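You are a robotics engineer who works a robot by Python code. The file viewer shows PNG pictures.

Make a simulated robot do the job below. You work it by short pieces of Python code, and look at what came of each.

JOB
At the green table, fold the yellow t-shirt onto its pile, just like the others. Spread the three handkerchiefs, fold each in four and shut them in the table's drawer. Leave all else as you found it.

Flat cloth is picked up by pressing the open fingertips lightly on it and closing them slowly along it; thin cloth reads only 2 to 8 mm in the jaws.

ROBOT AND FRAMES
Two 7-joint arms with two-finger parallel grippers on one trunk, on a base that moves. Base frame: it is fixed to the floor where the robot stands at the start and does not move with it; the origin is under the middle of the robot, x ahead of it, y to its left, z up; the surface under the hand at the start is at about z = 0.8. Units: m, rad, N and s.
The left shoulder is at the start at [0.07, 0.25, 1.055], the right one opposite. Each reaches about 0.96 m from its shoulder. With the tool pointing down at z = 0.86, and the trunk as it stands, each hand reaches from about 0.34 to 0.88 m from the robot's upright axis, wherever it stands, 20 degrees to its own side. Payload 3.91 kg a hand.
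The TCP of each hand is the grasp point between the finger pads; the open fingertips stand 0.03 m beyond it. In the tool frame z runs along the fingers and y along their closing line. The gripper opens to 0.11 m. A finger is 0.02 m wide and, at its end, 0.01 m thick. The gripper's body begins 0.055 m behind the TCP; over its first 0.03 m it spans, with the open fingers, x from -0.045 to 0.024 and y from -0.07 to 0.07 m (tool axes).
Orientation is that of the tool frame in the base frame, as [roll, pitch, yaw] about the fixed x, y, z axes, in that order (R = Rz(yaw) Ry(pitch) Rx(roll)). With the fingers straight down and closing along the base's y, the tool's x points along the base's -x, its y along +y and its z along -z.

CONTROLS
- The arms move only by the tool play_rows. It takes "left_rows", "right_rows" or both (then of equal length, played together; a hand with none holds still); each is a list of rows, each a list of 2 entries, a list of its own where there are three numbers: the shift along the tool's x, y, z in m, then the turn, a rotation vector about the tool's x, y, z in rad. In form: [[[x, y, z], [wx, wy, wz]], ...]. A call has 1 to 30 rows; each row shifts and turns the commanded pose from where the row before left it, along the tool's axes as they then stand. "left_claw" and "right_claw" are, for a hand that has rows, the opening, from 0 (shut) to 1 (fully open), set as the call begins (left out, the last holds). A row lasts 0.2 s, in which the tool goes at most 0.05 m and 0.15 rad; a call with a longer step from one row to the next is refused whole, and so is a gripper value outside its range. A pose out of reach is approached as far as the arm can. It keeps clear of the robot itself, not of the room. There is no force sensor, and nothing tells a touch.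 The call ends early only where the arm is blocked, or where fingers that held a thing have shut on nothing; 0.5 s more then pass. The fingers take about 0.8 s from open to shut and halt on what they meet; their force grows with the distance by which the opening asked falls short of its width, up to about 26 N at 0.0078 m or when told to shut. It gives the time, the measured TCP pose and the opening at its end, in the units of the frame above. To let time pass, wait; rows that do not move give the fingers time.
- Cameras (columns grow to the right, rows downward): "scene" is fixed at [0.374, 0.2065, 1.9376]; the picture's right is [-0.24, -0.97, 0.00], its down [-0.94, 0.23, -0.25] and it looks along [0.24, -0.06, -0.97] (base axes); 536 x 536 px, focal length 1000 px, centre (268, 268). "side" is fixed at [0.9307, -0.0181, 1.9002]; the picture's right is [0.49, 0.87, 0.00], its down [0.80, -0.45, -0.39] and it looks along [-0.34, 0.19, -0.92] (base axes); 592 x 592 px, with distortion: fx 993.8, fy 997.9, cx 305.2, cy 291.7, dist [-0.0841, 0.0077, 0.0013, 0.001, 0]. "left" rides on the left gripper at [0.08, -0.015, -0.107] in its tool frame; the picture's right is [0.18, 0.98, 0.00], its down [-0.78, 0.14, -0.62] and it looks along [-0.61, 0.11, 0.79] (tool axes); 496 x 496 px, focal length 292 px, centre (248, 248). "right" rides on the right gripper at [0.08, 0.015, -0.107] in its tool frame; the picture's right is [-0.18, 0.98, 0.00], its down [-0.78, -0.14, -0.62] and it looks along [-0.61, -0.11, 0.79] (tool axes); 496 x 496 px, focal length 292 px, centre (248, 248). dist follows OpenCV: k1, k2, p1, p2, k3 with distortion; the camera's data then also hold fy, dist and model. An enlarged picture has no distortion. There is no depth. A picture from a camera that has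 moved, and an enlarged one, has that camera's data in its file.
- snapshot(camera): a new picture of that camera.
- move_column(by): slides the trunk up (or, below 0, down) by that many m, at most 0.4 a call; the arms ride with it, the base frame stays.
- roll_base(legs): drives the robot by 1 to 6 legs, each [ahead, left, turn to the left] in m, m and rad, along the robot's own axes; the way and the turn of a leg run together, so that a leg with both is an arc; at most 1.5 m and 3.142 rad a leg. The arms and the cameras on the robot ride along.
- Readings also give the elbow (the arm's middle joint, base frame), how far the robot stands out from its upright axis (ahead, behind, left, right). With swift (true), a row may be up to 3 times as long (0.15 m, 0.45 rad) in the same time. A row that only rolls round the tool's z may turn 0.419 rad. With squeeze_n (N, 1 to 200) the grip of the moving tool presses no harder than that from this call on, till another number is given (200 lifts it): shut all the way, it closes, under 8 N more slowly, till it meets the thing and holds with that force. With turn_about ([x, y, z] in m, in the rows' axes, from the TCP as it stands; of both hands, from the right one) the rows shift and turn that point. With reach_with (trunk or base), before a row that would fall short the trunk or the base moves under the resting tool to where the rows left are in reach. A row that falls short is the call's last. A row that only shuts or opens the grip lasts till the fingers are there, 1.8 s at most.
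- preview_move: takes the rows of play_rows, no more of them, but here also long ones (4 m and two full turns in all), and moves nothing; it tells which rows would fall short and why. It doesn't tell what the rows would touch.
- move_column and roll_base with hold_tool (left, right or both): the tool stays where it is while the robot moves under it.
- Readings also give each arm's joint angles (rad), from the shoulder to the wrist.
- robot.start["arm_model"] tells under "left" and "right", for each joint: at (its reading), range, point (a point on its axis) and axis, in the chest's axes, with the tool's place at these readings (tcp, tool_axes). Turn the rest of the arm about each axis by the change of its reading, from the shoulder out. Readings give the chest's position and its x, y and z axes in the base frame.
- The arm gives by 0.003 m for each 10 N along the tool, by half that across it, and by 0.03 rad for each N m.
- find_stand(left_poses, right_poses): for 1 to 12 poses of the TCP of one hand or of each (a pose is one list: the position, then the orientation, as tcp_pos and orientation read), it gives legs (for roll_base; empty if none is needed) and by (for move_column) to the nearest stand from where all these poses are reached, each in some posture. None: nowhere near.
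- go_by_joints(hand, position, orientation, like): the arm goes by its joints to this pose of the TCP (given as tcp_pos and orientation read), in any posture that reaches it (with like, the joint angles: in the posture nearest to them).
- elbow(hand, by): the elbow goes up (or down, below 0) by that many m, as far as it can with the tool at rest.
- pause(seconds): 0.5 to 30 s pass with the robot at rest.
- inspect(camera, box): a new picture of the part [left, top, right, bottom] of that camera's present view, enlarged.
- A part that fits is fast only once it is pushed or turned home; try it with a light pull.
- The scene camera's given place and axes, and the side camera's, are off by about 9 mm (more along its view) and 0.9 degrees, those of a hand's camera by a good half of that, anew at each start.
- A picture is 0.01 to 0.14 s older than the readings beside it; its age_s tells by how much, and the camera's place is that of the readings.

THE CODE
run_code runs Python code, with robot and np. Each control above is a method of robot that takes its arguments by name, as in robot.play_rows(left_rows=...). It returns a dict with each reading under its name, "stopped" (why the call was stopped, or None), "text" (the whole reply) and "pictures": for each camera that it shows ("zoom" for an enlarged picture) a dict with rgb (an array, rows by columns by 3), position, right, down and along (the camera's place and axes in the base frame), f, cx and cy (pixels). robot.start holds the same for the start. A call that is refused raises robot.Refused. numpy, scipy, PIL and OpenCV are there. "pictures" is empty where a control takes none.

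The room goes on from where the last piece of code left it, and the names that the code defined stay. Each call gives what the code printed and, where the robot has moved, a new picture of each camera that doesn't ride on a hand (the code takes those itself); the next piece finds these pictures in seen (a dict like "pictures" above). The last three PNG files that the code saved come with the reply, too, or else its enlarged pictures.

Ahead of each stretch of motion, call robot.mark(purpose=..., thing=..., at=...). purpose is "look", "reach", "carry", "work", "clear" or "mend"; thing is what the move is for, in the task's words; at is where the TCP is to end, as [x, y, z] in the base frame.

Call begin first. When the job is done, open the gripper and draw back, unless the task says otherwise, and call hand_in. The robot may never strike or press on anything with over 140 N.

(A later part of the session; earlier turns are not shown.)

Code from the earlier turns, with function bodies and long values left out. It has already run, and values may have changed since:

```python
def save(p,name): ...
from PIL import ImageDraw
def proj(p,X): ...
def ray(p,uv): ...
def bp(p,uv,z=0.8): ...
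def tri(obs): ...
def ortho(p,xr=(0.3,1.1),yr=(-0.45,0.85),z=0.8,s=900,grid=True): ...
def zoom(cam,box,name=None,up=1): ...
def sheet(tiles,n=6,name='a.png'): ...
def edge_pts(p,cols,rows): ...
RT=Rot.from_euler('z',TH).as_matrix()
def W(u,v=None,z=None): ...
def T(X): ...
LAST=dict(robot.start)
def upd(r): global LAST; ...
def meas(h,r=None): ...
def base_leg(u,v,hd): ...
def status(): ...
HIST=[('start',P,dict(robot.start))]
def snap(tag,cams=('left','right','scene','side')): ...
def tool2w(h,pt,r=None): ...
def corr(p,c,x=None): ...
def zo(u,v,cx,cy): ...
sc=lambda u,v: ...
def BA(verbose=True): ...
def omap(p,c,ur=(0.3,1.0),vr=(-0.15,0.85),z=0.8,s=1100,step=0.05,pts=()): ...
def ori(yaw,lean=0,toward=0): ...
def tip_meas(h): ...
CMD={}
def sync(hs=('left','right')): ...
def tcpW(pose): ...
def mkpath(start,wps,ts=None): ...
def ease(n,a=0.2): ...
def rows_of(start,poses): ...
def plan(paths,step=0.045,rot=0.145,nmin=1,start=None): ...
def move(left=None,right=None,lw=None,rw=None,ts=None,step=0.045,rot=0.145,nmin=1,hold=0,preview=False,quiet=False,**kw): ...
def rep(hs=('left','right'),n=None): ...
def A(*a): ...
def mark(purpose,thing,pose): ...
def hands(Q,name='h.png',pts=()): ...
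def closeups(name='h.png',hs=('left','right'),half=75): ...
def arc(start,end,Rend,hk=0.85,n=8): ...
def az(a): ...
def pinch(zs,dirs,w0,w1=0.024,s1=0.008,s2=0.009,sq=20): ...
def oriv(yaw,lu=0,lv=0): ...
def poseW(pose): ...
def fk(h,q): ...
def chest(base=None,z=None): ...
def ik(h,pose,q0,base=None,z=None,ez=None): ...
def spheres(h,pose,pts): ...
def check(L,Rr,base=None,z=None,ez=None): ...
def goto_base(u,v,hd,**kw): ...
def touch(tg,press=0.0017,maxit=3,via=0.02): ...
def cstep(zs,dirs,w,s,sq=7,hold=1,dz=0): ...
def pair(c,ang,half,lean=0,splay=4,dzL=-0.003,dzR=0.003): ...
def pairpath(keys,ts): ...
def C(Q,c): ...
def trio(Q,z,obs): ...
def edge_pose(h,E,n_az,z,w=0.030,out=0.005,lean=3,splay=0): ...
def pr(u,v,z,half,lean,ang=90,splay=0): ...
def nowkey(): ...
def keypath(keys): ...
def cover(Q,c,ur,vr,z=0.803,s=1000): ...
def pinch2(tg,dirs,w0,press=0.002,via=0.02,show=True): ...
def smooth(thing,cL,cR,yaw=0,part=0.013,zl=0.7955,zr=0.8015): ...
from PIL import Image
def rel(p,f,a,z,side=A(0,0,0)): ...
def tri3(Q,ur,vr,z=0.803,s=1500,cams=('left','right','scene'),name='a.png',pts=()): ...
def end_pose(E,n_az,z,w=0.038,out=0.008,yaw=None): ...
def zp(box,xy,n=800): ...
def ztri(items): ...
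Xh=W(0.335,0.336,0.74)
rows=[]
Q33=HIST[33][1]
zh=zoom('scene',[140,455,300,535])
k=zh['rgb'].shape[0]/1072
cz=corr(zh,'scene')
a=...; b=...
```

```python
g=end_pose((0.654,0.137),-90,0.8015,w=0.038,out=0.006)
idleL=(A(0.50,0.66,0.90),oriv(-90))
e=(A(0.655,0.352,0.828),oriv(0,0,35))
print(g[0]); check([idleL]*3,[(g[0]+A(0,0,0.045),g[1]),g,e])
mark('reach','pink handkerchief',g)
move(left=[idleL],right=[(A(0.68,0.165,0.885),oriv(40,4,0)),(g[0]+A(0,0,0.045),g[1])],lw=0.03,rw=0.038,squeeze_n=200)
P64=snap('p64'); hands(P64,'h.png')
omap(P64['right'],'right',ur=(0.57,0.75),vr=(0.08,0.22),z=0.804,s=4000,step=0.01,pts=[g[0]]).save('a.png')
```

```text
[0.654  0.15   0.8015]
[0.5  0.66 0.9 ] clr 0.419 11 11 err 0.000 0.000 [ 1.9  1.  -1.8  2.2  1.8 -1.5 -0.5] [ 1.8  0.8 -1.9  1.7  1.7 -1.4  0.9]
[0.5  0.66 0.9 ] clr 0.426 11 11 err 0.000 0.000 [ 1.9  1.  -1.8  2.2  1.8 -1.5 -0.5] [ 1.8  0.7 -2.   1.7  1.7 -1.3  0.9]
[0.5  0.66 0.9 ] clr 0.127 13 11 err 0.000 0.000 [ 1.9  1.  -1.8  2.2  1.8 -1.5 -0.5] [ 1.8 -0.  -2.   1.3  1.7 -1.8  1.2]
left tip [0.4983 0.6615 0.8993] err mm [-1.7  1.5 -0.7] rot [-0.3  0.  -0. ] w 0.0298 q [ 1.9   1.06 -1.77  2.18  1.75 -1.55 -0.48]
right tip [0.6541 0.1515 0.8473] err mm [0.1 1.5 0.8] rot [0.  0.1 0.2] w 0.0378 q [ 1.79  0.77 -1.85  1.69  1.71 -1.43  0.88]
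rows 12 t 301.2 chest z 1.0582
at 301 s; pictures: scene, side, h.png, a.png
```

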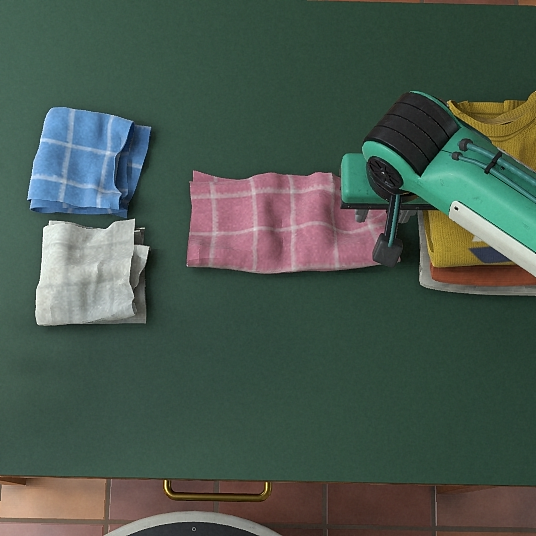

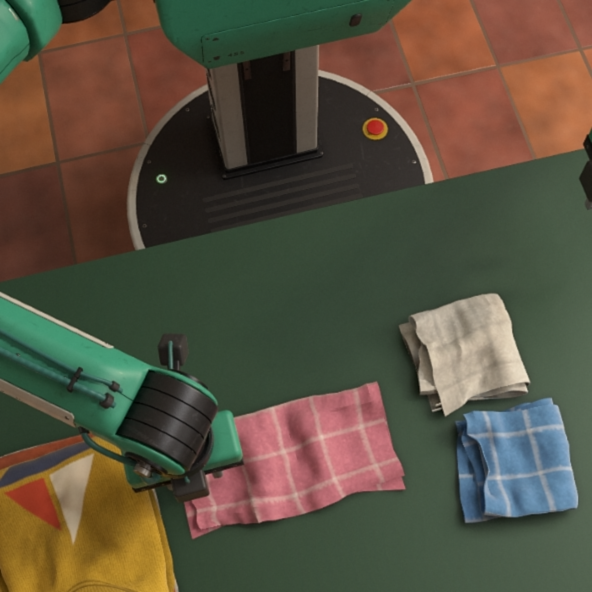

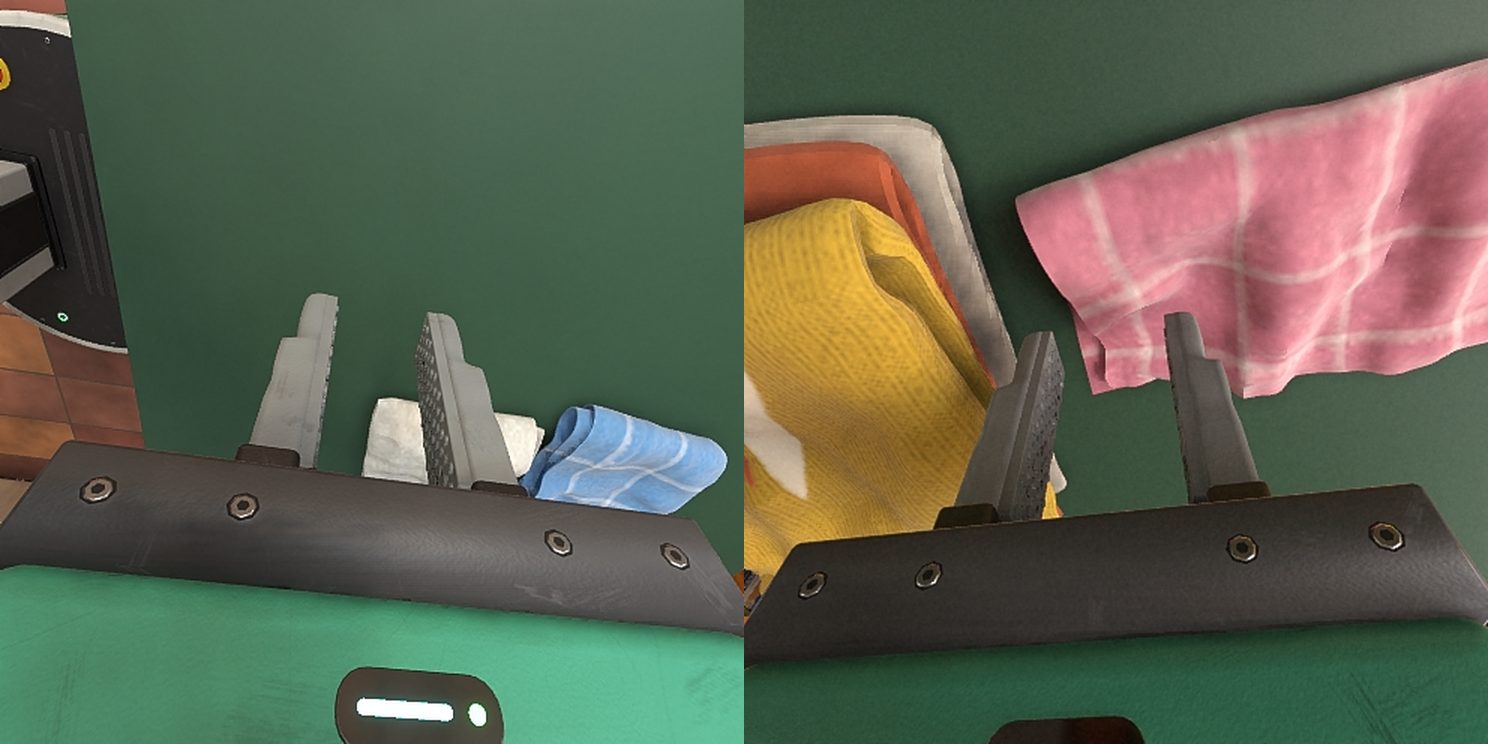

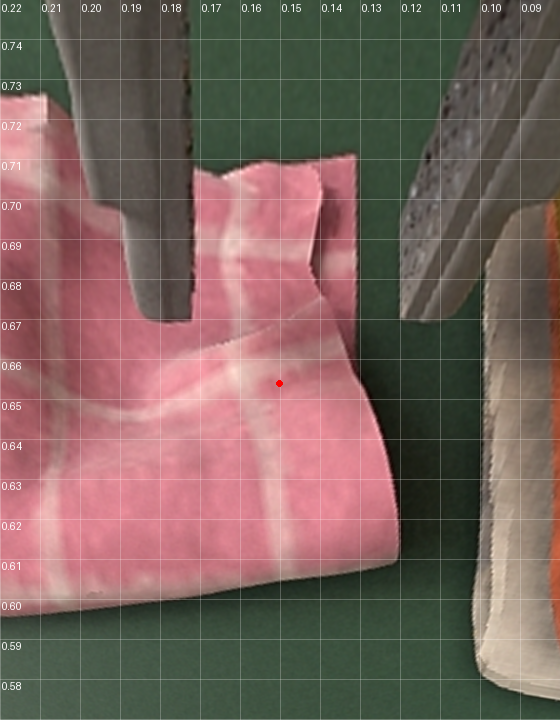

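```python
g=(A(0.658,0.1415,0.8012),oriv(0))
zs=touch({'right':g},press=0.0022)
closeups('h.png',('right',),110); rep(('right',))
```

```text
touch {'right': (0.8036, 2.4)}
right tip [0.6583 0.1426 0.8036] err mm [0.3 1.1 2.4] rot [0.1 0.  0.3] w 0.0378 q [ 1.74  0.77 -1.9   1.67  1.68 -1.35  0.87]
rows None t 302.4 chest z 1.0573
at 302 s; pictures: scene, side, h.png
```

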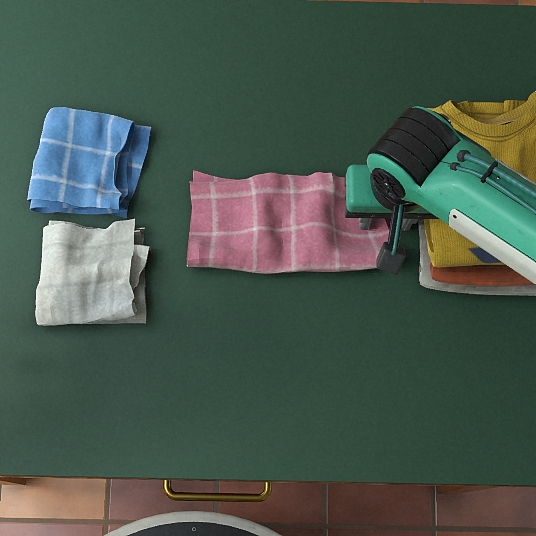

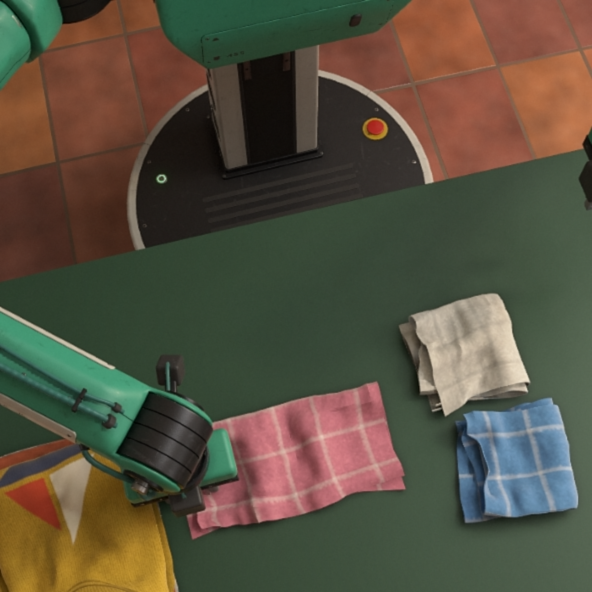

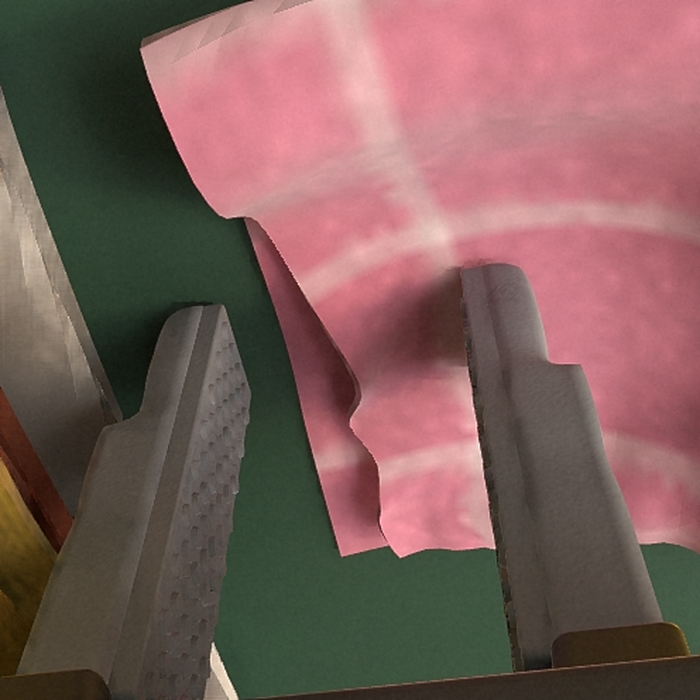

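```python
dirs={'right':az(90)}
cstep(zs,dirs,0.0165,0.0075,hold=3)
closeups('h.png',('right',),110)
```

```text
w {'right': 0.0202} dz {'right': 2.6}
at 304 s; pictures: scene, side, h.png
```

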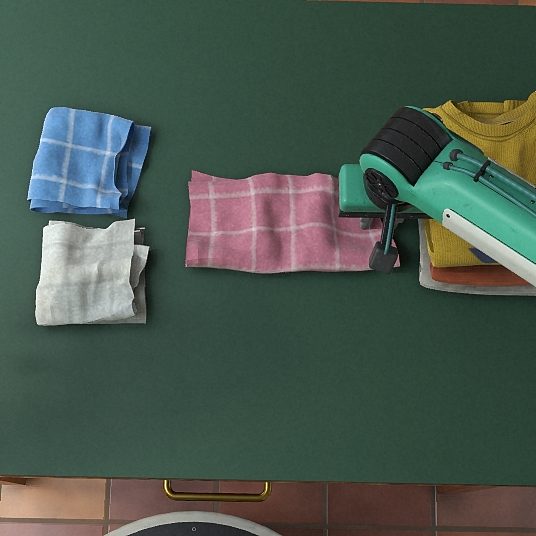

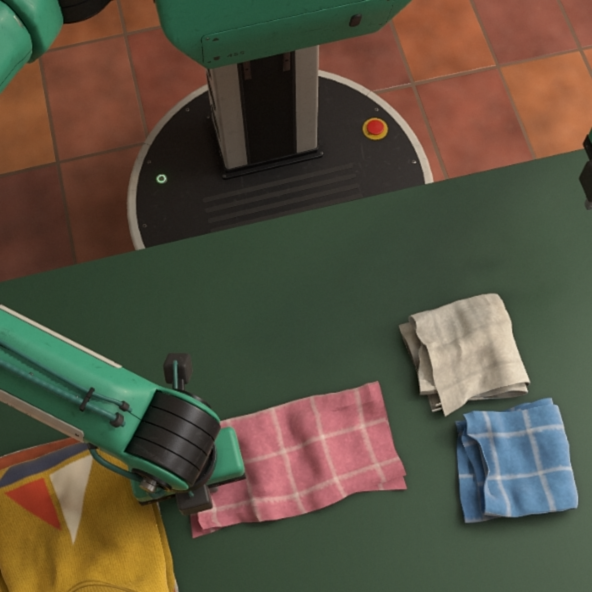

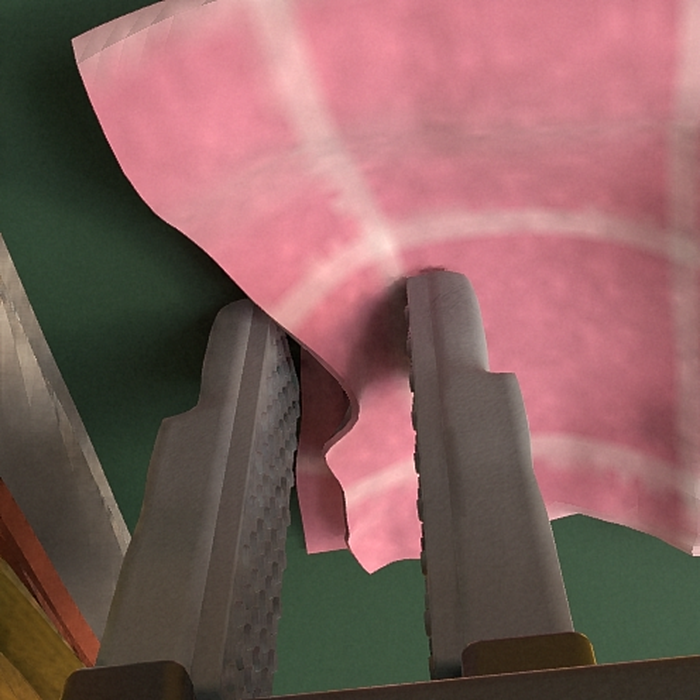

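```python
cstep(zs,dirs,0.0,0.005,sq=20,hold=3,dz=0.0003)
closeups('h.png',('right',),110); rep(('right',))
```

```text
w {'right': 0.0029} dz {'right': 2.4}
right tip [0.6586 0.155  0.8041] err mm [0.6 1.  2.4] rot [-0.1 -0.3 -0. ] w 0.0029 q [ 1.74  0.75 -1.89  1.67  1.67 -1.35  0.9 ]
rows None t 304.7 chest z 1.0572
at 305 s; pictures: scene, side, h.png
```

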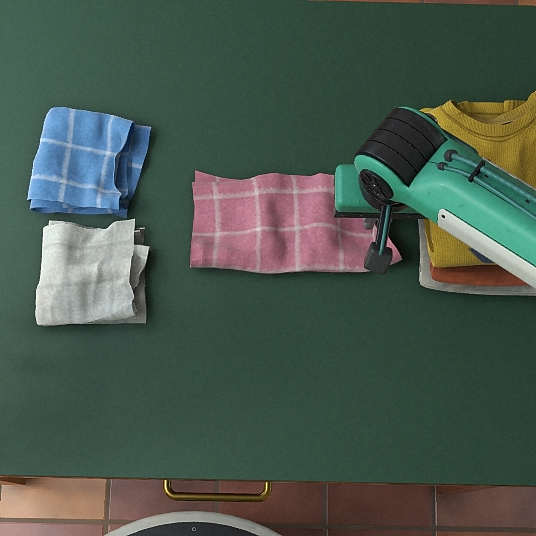

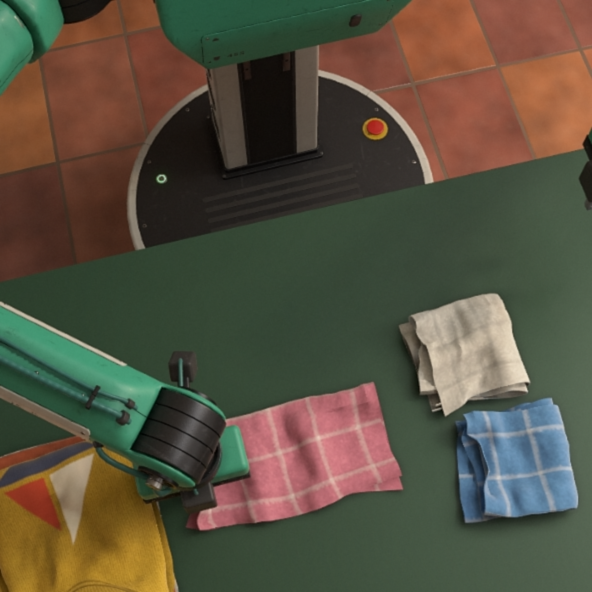

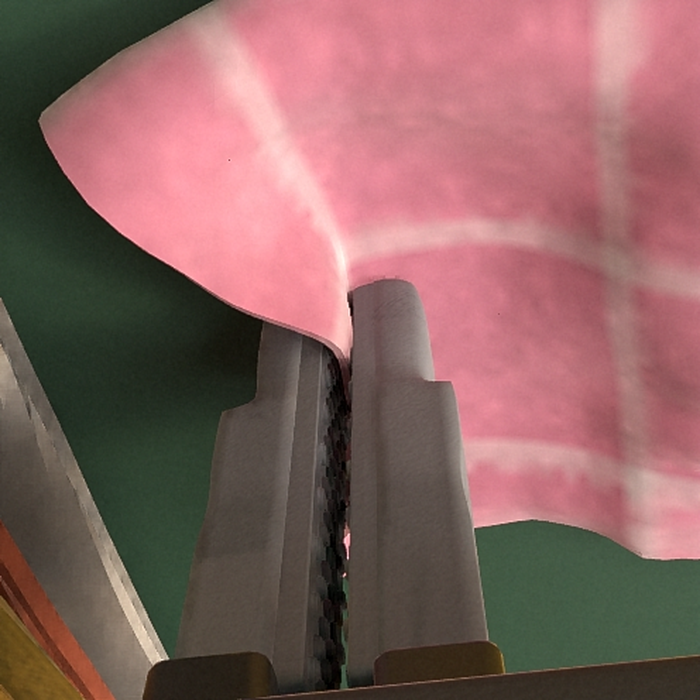

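```python
e=(A(0.657,0.345,0.827),oriv(0,0,35))
fR=arc(CMD['right'],e[0],e[1],hk=0.85)
mark('work','pink handkerchief',e)
move(right=lambda t:fR(0.33*t),step=0.028)
z0=zoom('right',[110,80,390,360]); z1=zoom('side',[165,380,345,560]); z2=zoom('scene',[270,150,420,300])
sheet([Image.fromarray(z['rgb']).resize((640,640),Image.LANCZOS) for z in (z0,z1,z2)],3,'b.png')
```

```text
right tip [0.6579 0.2064 0.8794] err mm [0.2 1.5 1.1] rot [ 0.1 -0.2 -0.2] w 0.0029 q [ 1.87  0.56 -1.89  1.63  1.71 -1.57  1.03]
rows 5 t 306.2 chest z 1.0579
at 306 s; pictures: scene, side, b.png
```

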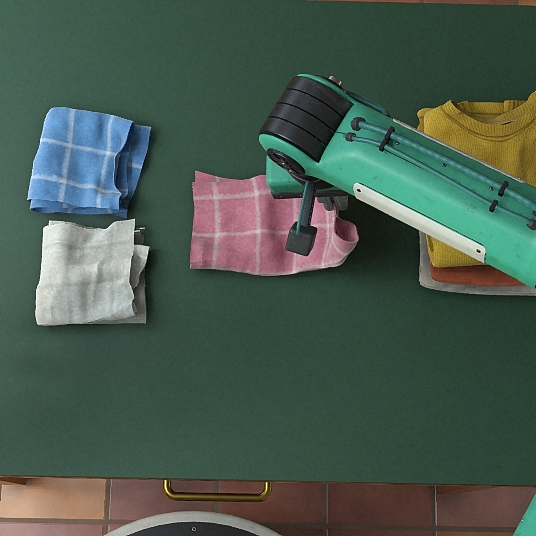

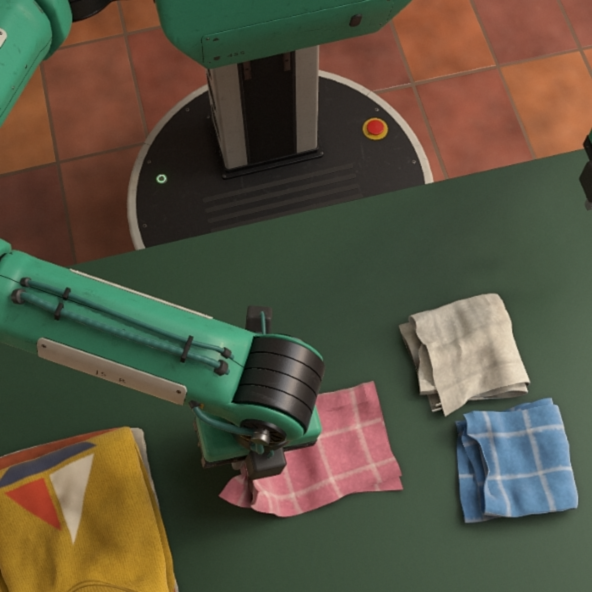

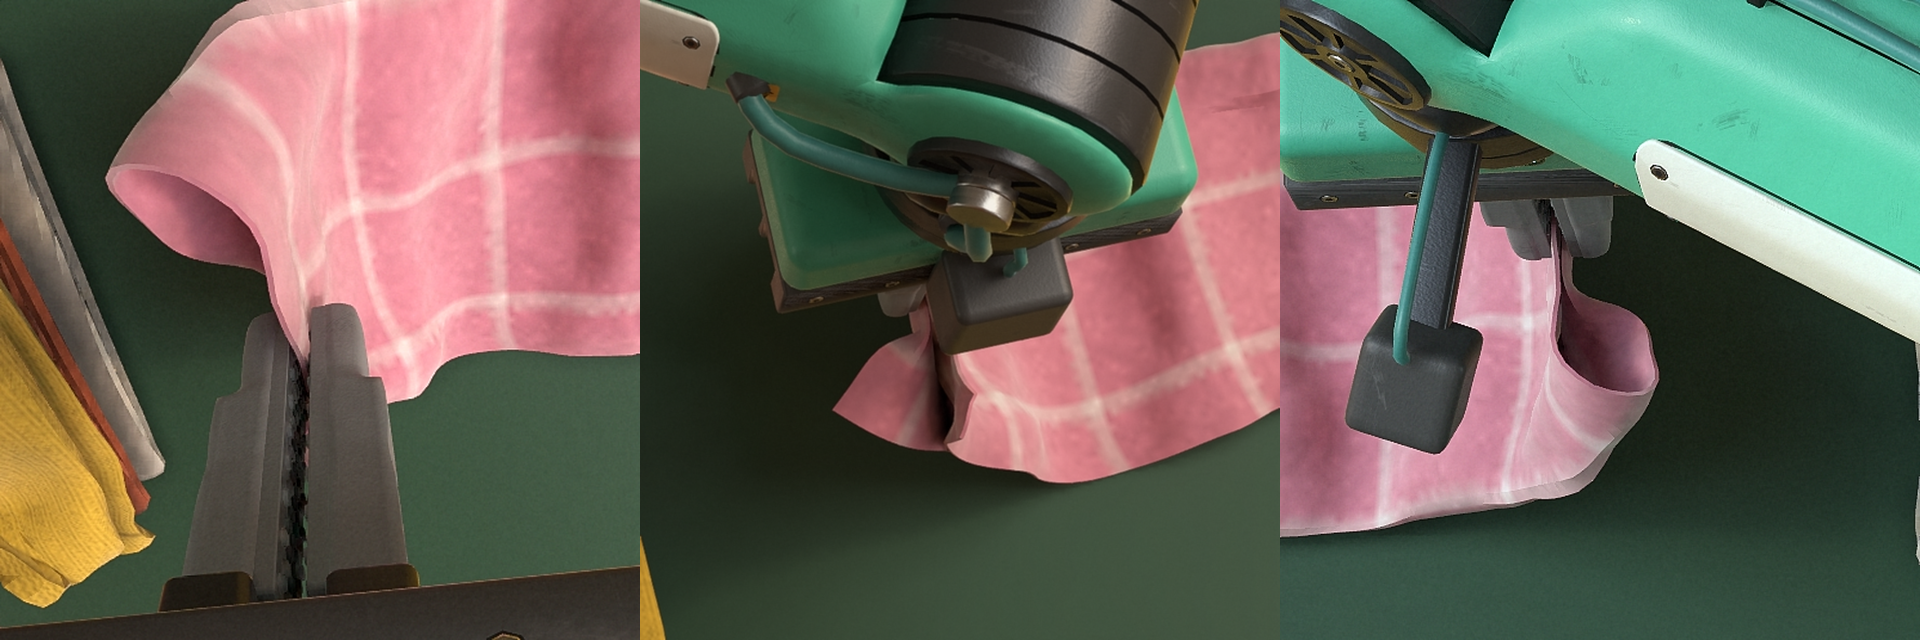

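```python
move(right=lambda t:fR(0.33+0.67*t),step=0.026)
P65=snap('p65')
z0=zoom('right',[110,80,390,360]); z1=zoom('side',[250,360,430,540]); z2=zoom('scene',[170,150,320,300])
sheet([Image.fromarray(z['rgb']).resize((640,640),Image.LANCZOS) for z in (z0,z1,z2)],3,'b.png')
tri3(P65,(0.56,0.76),(0.21,0.42),z=0.804,s=2600,cams=('right','scene','side'))
```

```text
right tip [0.658  0.3457 0.8283] err mm [1.  0.7 1.3] rot [0.2 0.2 0.3] w 0.0029 q [ 1.77  0.02 -2.    1.3   1.67 -1.79  1.19]
rows 9 t 309.2 chest z 1.059
at 309 s; pictures: scene, side, b.png, a.png
```

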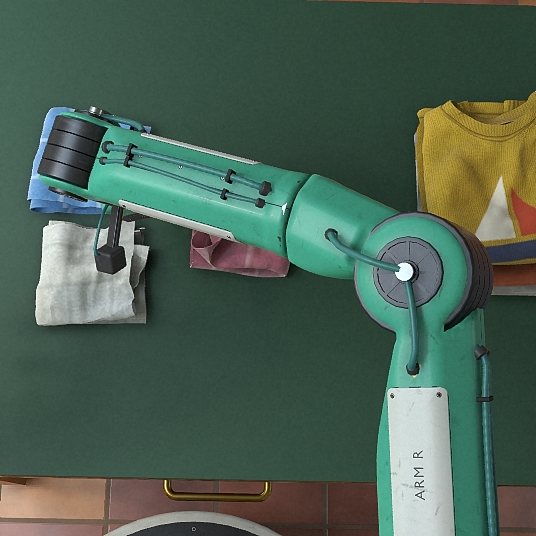

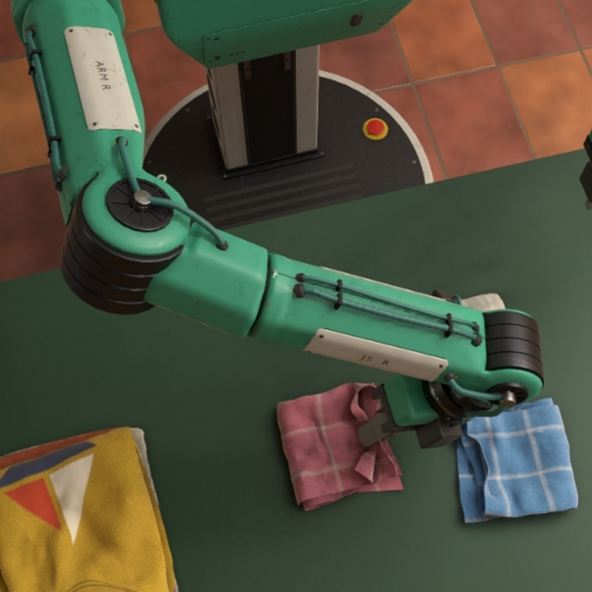

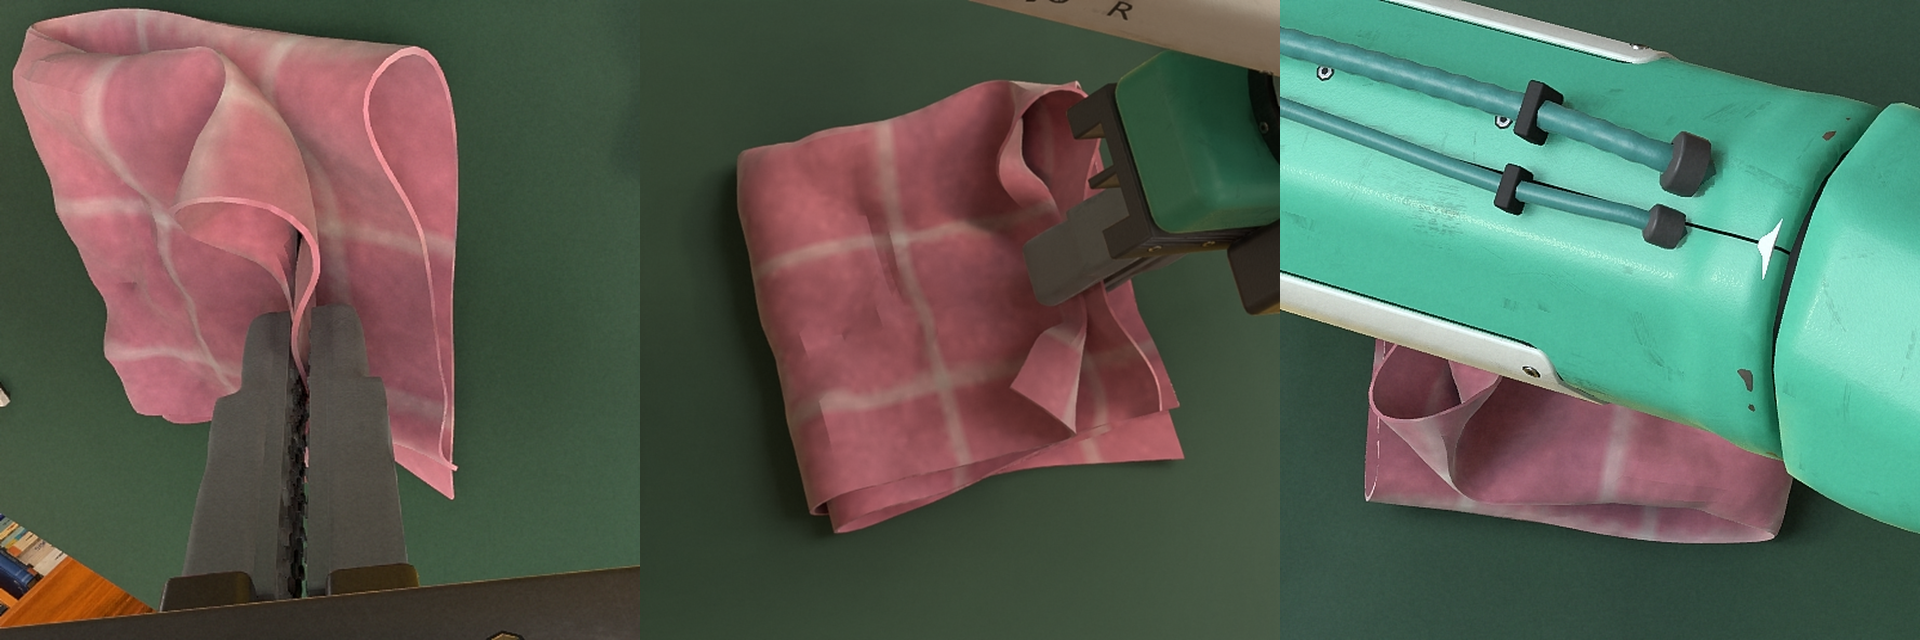

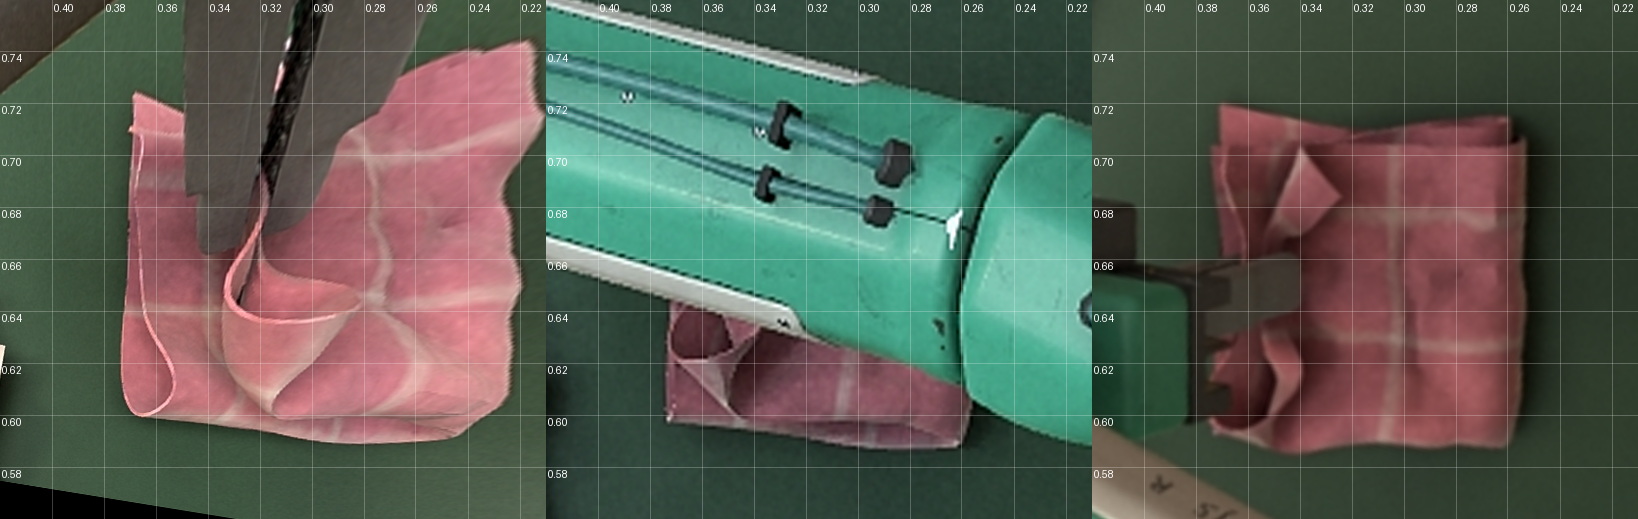

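```python
p=CMD['right'][0].copy(); f=az(90)
p1=p+f*0.006+A(0,0,-0.002)
move(right=[(p1,None)],quiet=True)
eR=(p1+f*0.05+A(-0.03,0,0.075),oriv(10,0,15))
mark('clear','pink handkerchief',eR)
move(right=[(p1+f*0.004+A(0,0,0.002),None)],rw=0.02,nmin=2,squeeze_n=200,quiet=True)
move(right=[(p1+f*0.025+A(0,0,-0.002),oriv(0,0,32)),(p1+f*0.046+A(0,0,0.0),oriv(0,0,28)),eR],ts=[0,0.3,0.6,1],nmin=7)
P66=snap('p66')
z0=zoom('right',[60,20,340,300]); z1=zoom('side',[250,360,430,540]); z2=zoom('scene',[170,150,320,300])
sheet([Image.fromarray(z['rgb']).resize((640,640),Image.LANCZOS) for z in (z0,z1,z2)],3,'b.png')
tri3(P66,(0.56,0.76),(0.21,0.42),z=0.804,s=2600,cams=('right','scene','side'))
```

```text
right tip [0.6275 0.4019 0.9006] err mm [0.5 0.9 0.6] rot [-0.1  0.1  0.3] w 0.0199 q [ 1.84  0.12 -1.79  1.44  1.79 -1.68  1.08]
rows 7 t 312.3 chest z 1.0579
at 312 s; pictures: scene, side, b.png, a.png
```

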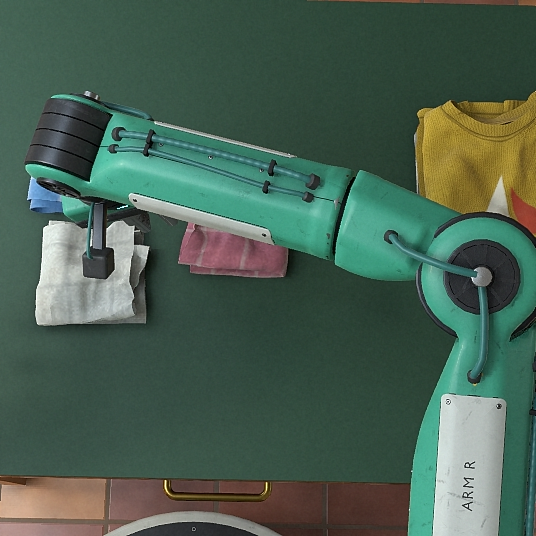

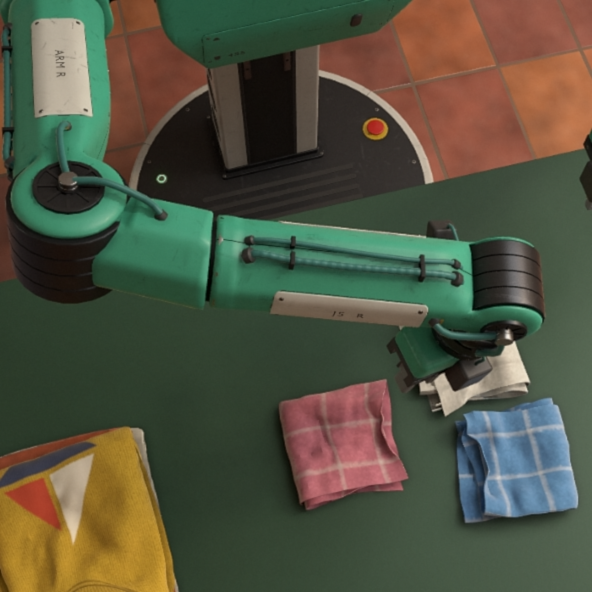

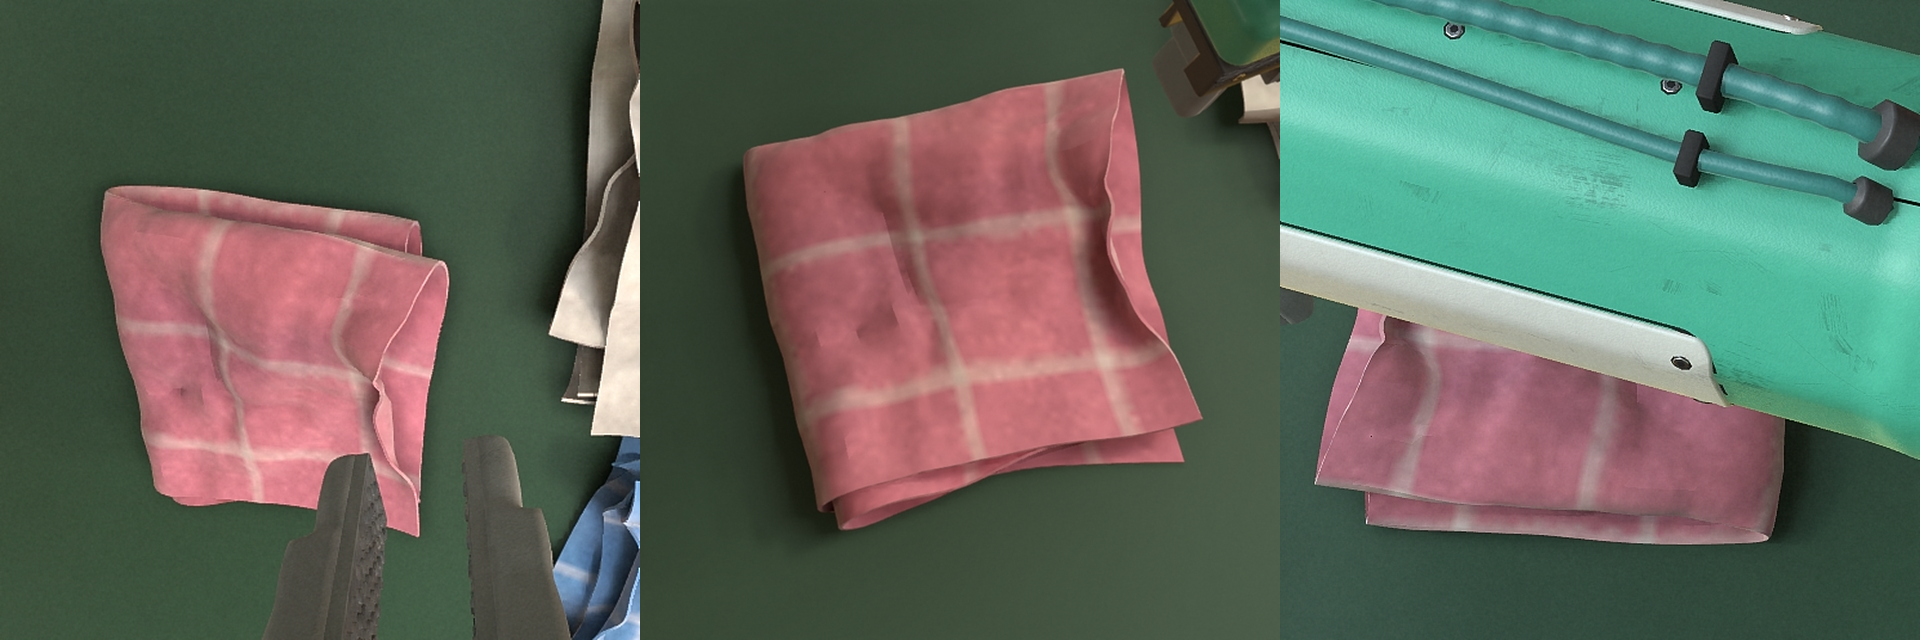

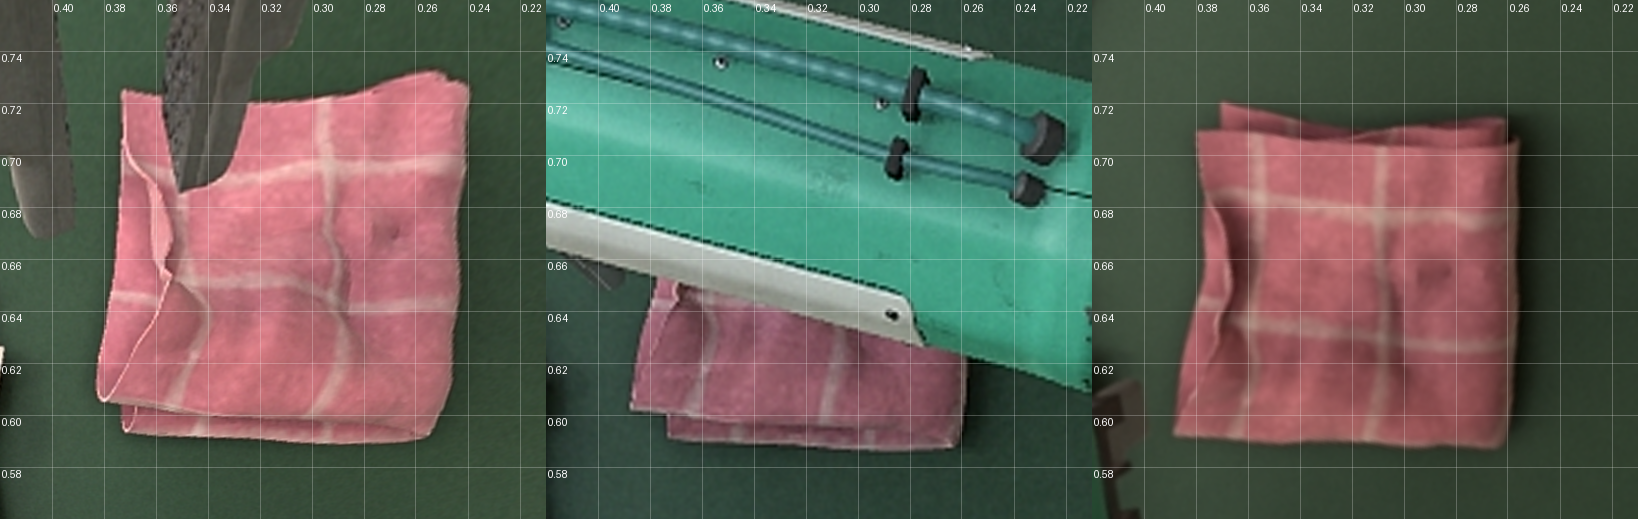

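```python
tl=[]
def fmap(Q,c):
    p=corr(Q[c],c); im=omap(Q[c],c,ur=(-1.2,0.5),vr=(-0.5,1.2),z=0.0,s=270,step=0.2)
    us=0.5-np.arange(im.height)/270; vs=1.2-np.arange(im.width)/270; U,V=np.meshgrid(us,vs,indexing='ij')
    X=np.stack([U,V,0*U],-1)@RT.T; m=((X-p['position'])@p['along'])<=0.02
    a=np.array(im); a[m]=0; return Image.fromarray(a)
sel=[]
for i,(tag,Q,L_) in enumerate(HIST):
    for c in ('left','right'):
        if c in Q:
            p=corr(Q[c],c); n=0
            for u,v in [(-0.55,0.1),(-0.55,0.34),(-0.55,0.6),(-0.7,0.34)]:
                X=W(u,v,0); d=X-p['position']
                if d@p['along']>0.05:
                    uv=proj(p,X); n+= (0<uv[0]<496 and 0<uv[1]<300)
            if n>=2: sel.append((n,i,tag,c))
print(sel)
sel.sort(reverse=True)
for n,i,tag,c in sel[:8]:
    im=fmap(HIST[i][1],c); ImageDraw.Draw(im).text((200,20),f'{tag} {c}',fill='yellow'); tl.append(im)
if tl: sheet(tl,4,'a.png')
```

```text
[(np.int64(3), 3, 'p3', 'left'), (np.int64(3), 3, 'p3', 'right'), (np.int64(2), 4, 'p4', 'left'), (np.int64(3), 4, 'p4', 'right'), (np.int64(4), 16, 'p16', 'right'), (np.int64(2), 19, 'p19', 'right'), (np.int64(2), 33, 'p33', 'left'), (np.int64(4), 34, 'p34', 'left'), (np.int64(4), 55, 'p55', 'left'), (np.int64(2), 62, 'p62', 'left'), (np.int64(3), 62, 'p62', 'right')]
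at 312 s; pictures: a.png
```

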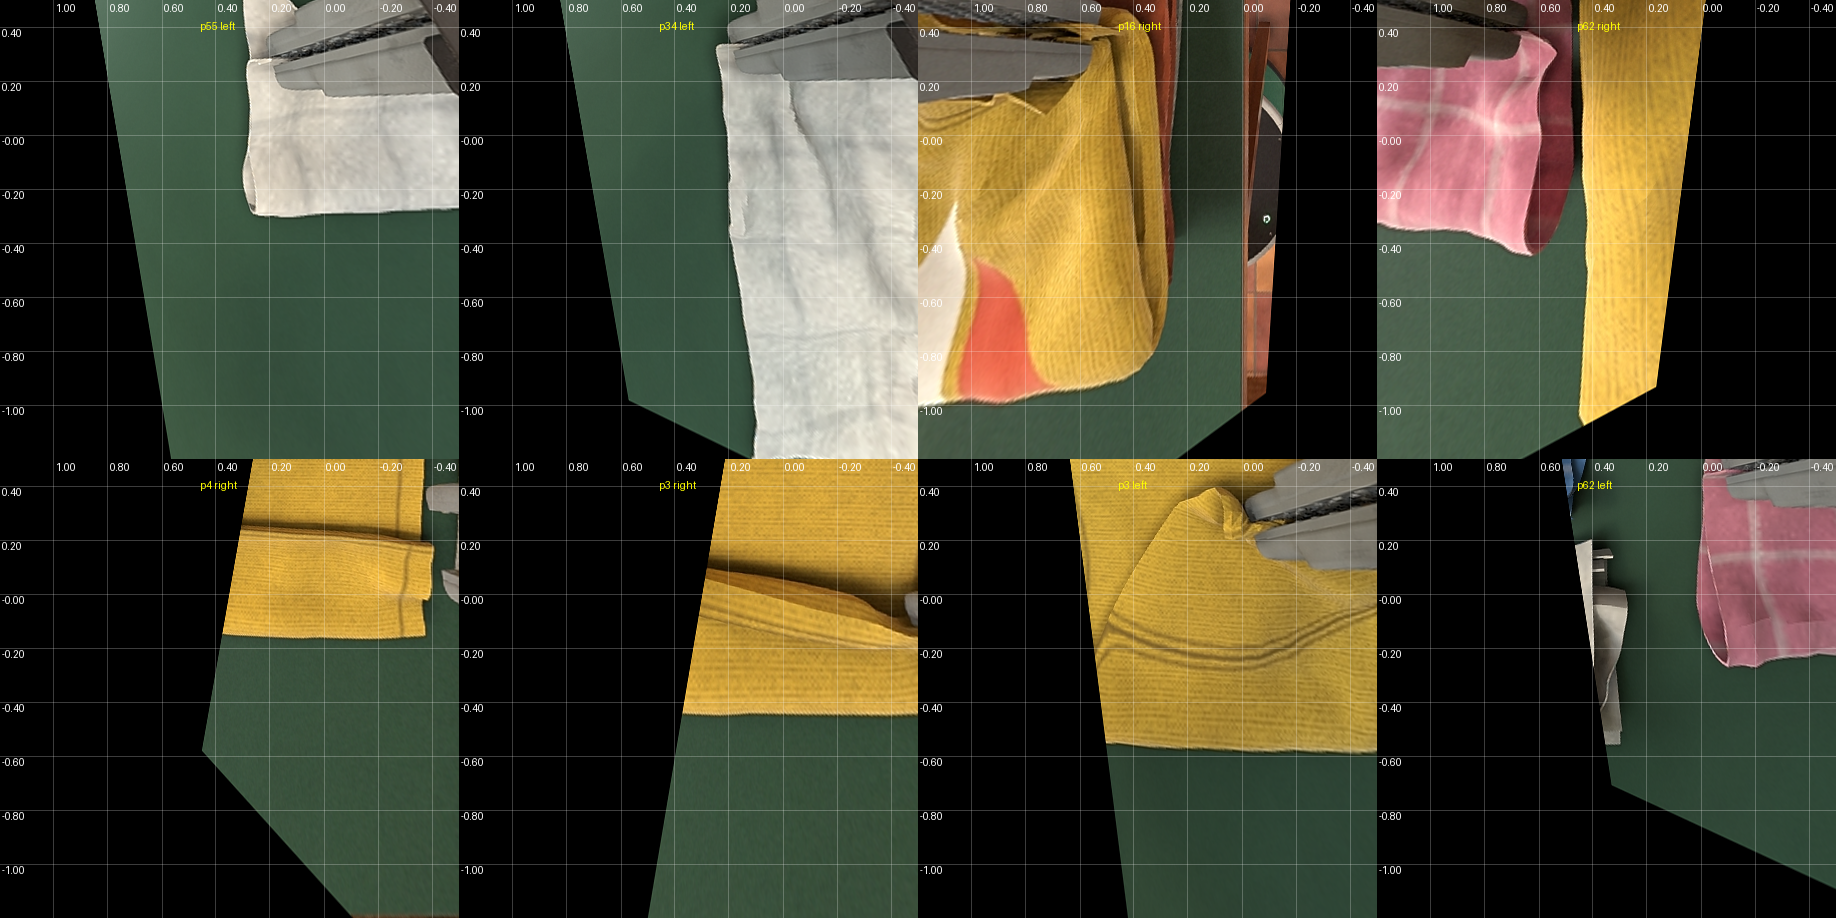

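```python
tl=[]
for i in (0,21,25,33,40,len(HIST)-1):
    tag,Q,L_=HIST[i]
    if 'side' in Q:
        im=omap(Q['side'],'side',ur=(-0.9,0.4),vr=(-0.3,1.2),z=0.0,s=400,step=0.1); ImageDraw.Draw(im).text((200,20),f'{tag}',fill='yellow'); tl.append(im)
sheet(tl,3,'a.png'); print(LAST.keys()); print({k:v for k,v in LAST.items() if 'stand' in k or 'out' in k})
```

```text
dict_keys(['stopped', 'text', 'time_s', 'left_tcp_pos', 'left_orientation', 'left_grip_width', 'left_joint angles', 'left_elbow', 'right_tcp_pos', 'right_orientation', 'right_grip_width', 'right_joint angles', 'right_elbow', 'trunk travel left (down, up)', 'robot x, y, heading', 'stands out', 'chest position', 'chest axes', 'pictures', 'arm_model', "left joints allow a turn about the tool's z of", "right joints allow a turn about the tool's z of", 'right hand out of reach, approached as far as the arm can', 'taken'])
{'stands out': [0.64, 0.29, 0.66, 0.35], "left joints allow a turn about the tool's z of": [2.443, -3.491], "right joints allow a turn about the tool's z of": [1.92, -4.014], 'right hand out of reach, approached as far as the arm can': 'row 1 (row 1: joint 2 at its end (1 is at the shoulder); short by 0.006 m and 0.0 rad)'}
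at 312 s; pictures: a.png
```

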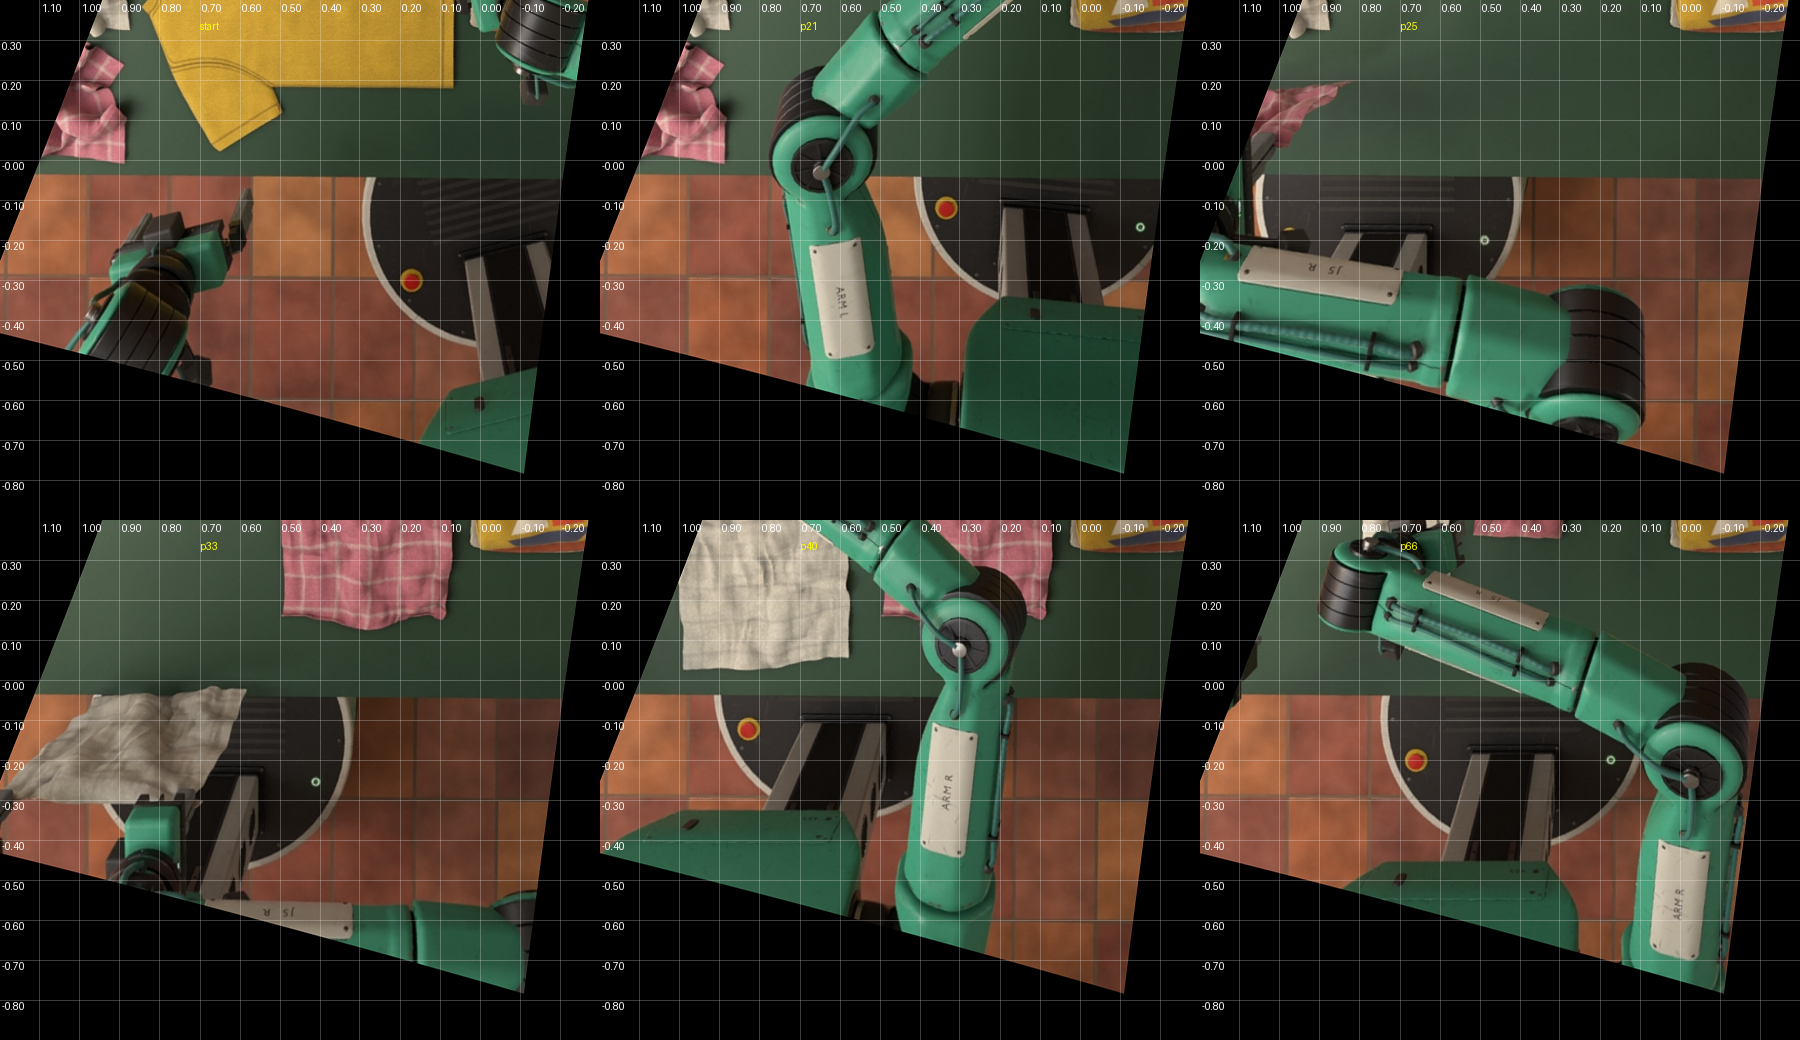

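```python
mark('reach','drawer',(A(0.31,0.35,0.90),CMD['right'][1]))
goto_base(-0.28,0.338,0)
P67=snap('p67'); hands(P67,'h.png',pts=[A(0.3375,0.338,0.728)])
```

```text
left uvz [0.1886 0.6078 0.9291] x [ 0.  1. -0.] z [ 0.   -0.01 -1.  ] w 0.0298 q [1.902, 1.058, -1.77, 2.176, 1.754, -1.55, -0.473] elb [-0.    0.93  1.12]
right uvz [0.3162 0.3548 0.9293] x [-0.98 -0.17  0.05] z [-0.   -0.26 -0.97] w 0.0199 q [1.845, 0.124, -1.794, 1.433, 1.787, -1.679, 1.086] elb [0.18 0.06 1.16]
base [-0.273  0.34 ] -0.2 chest z 1.0583 t 315.0 stopped None
at 315 s; pictures: scene, side, h.png
```

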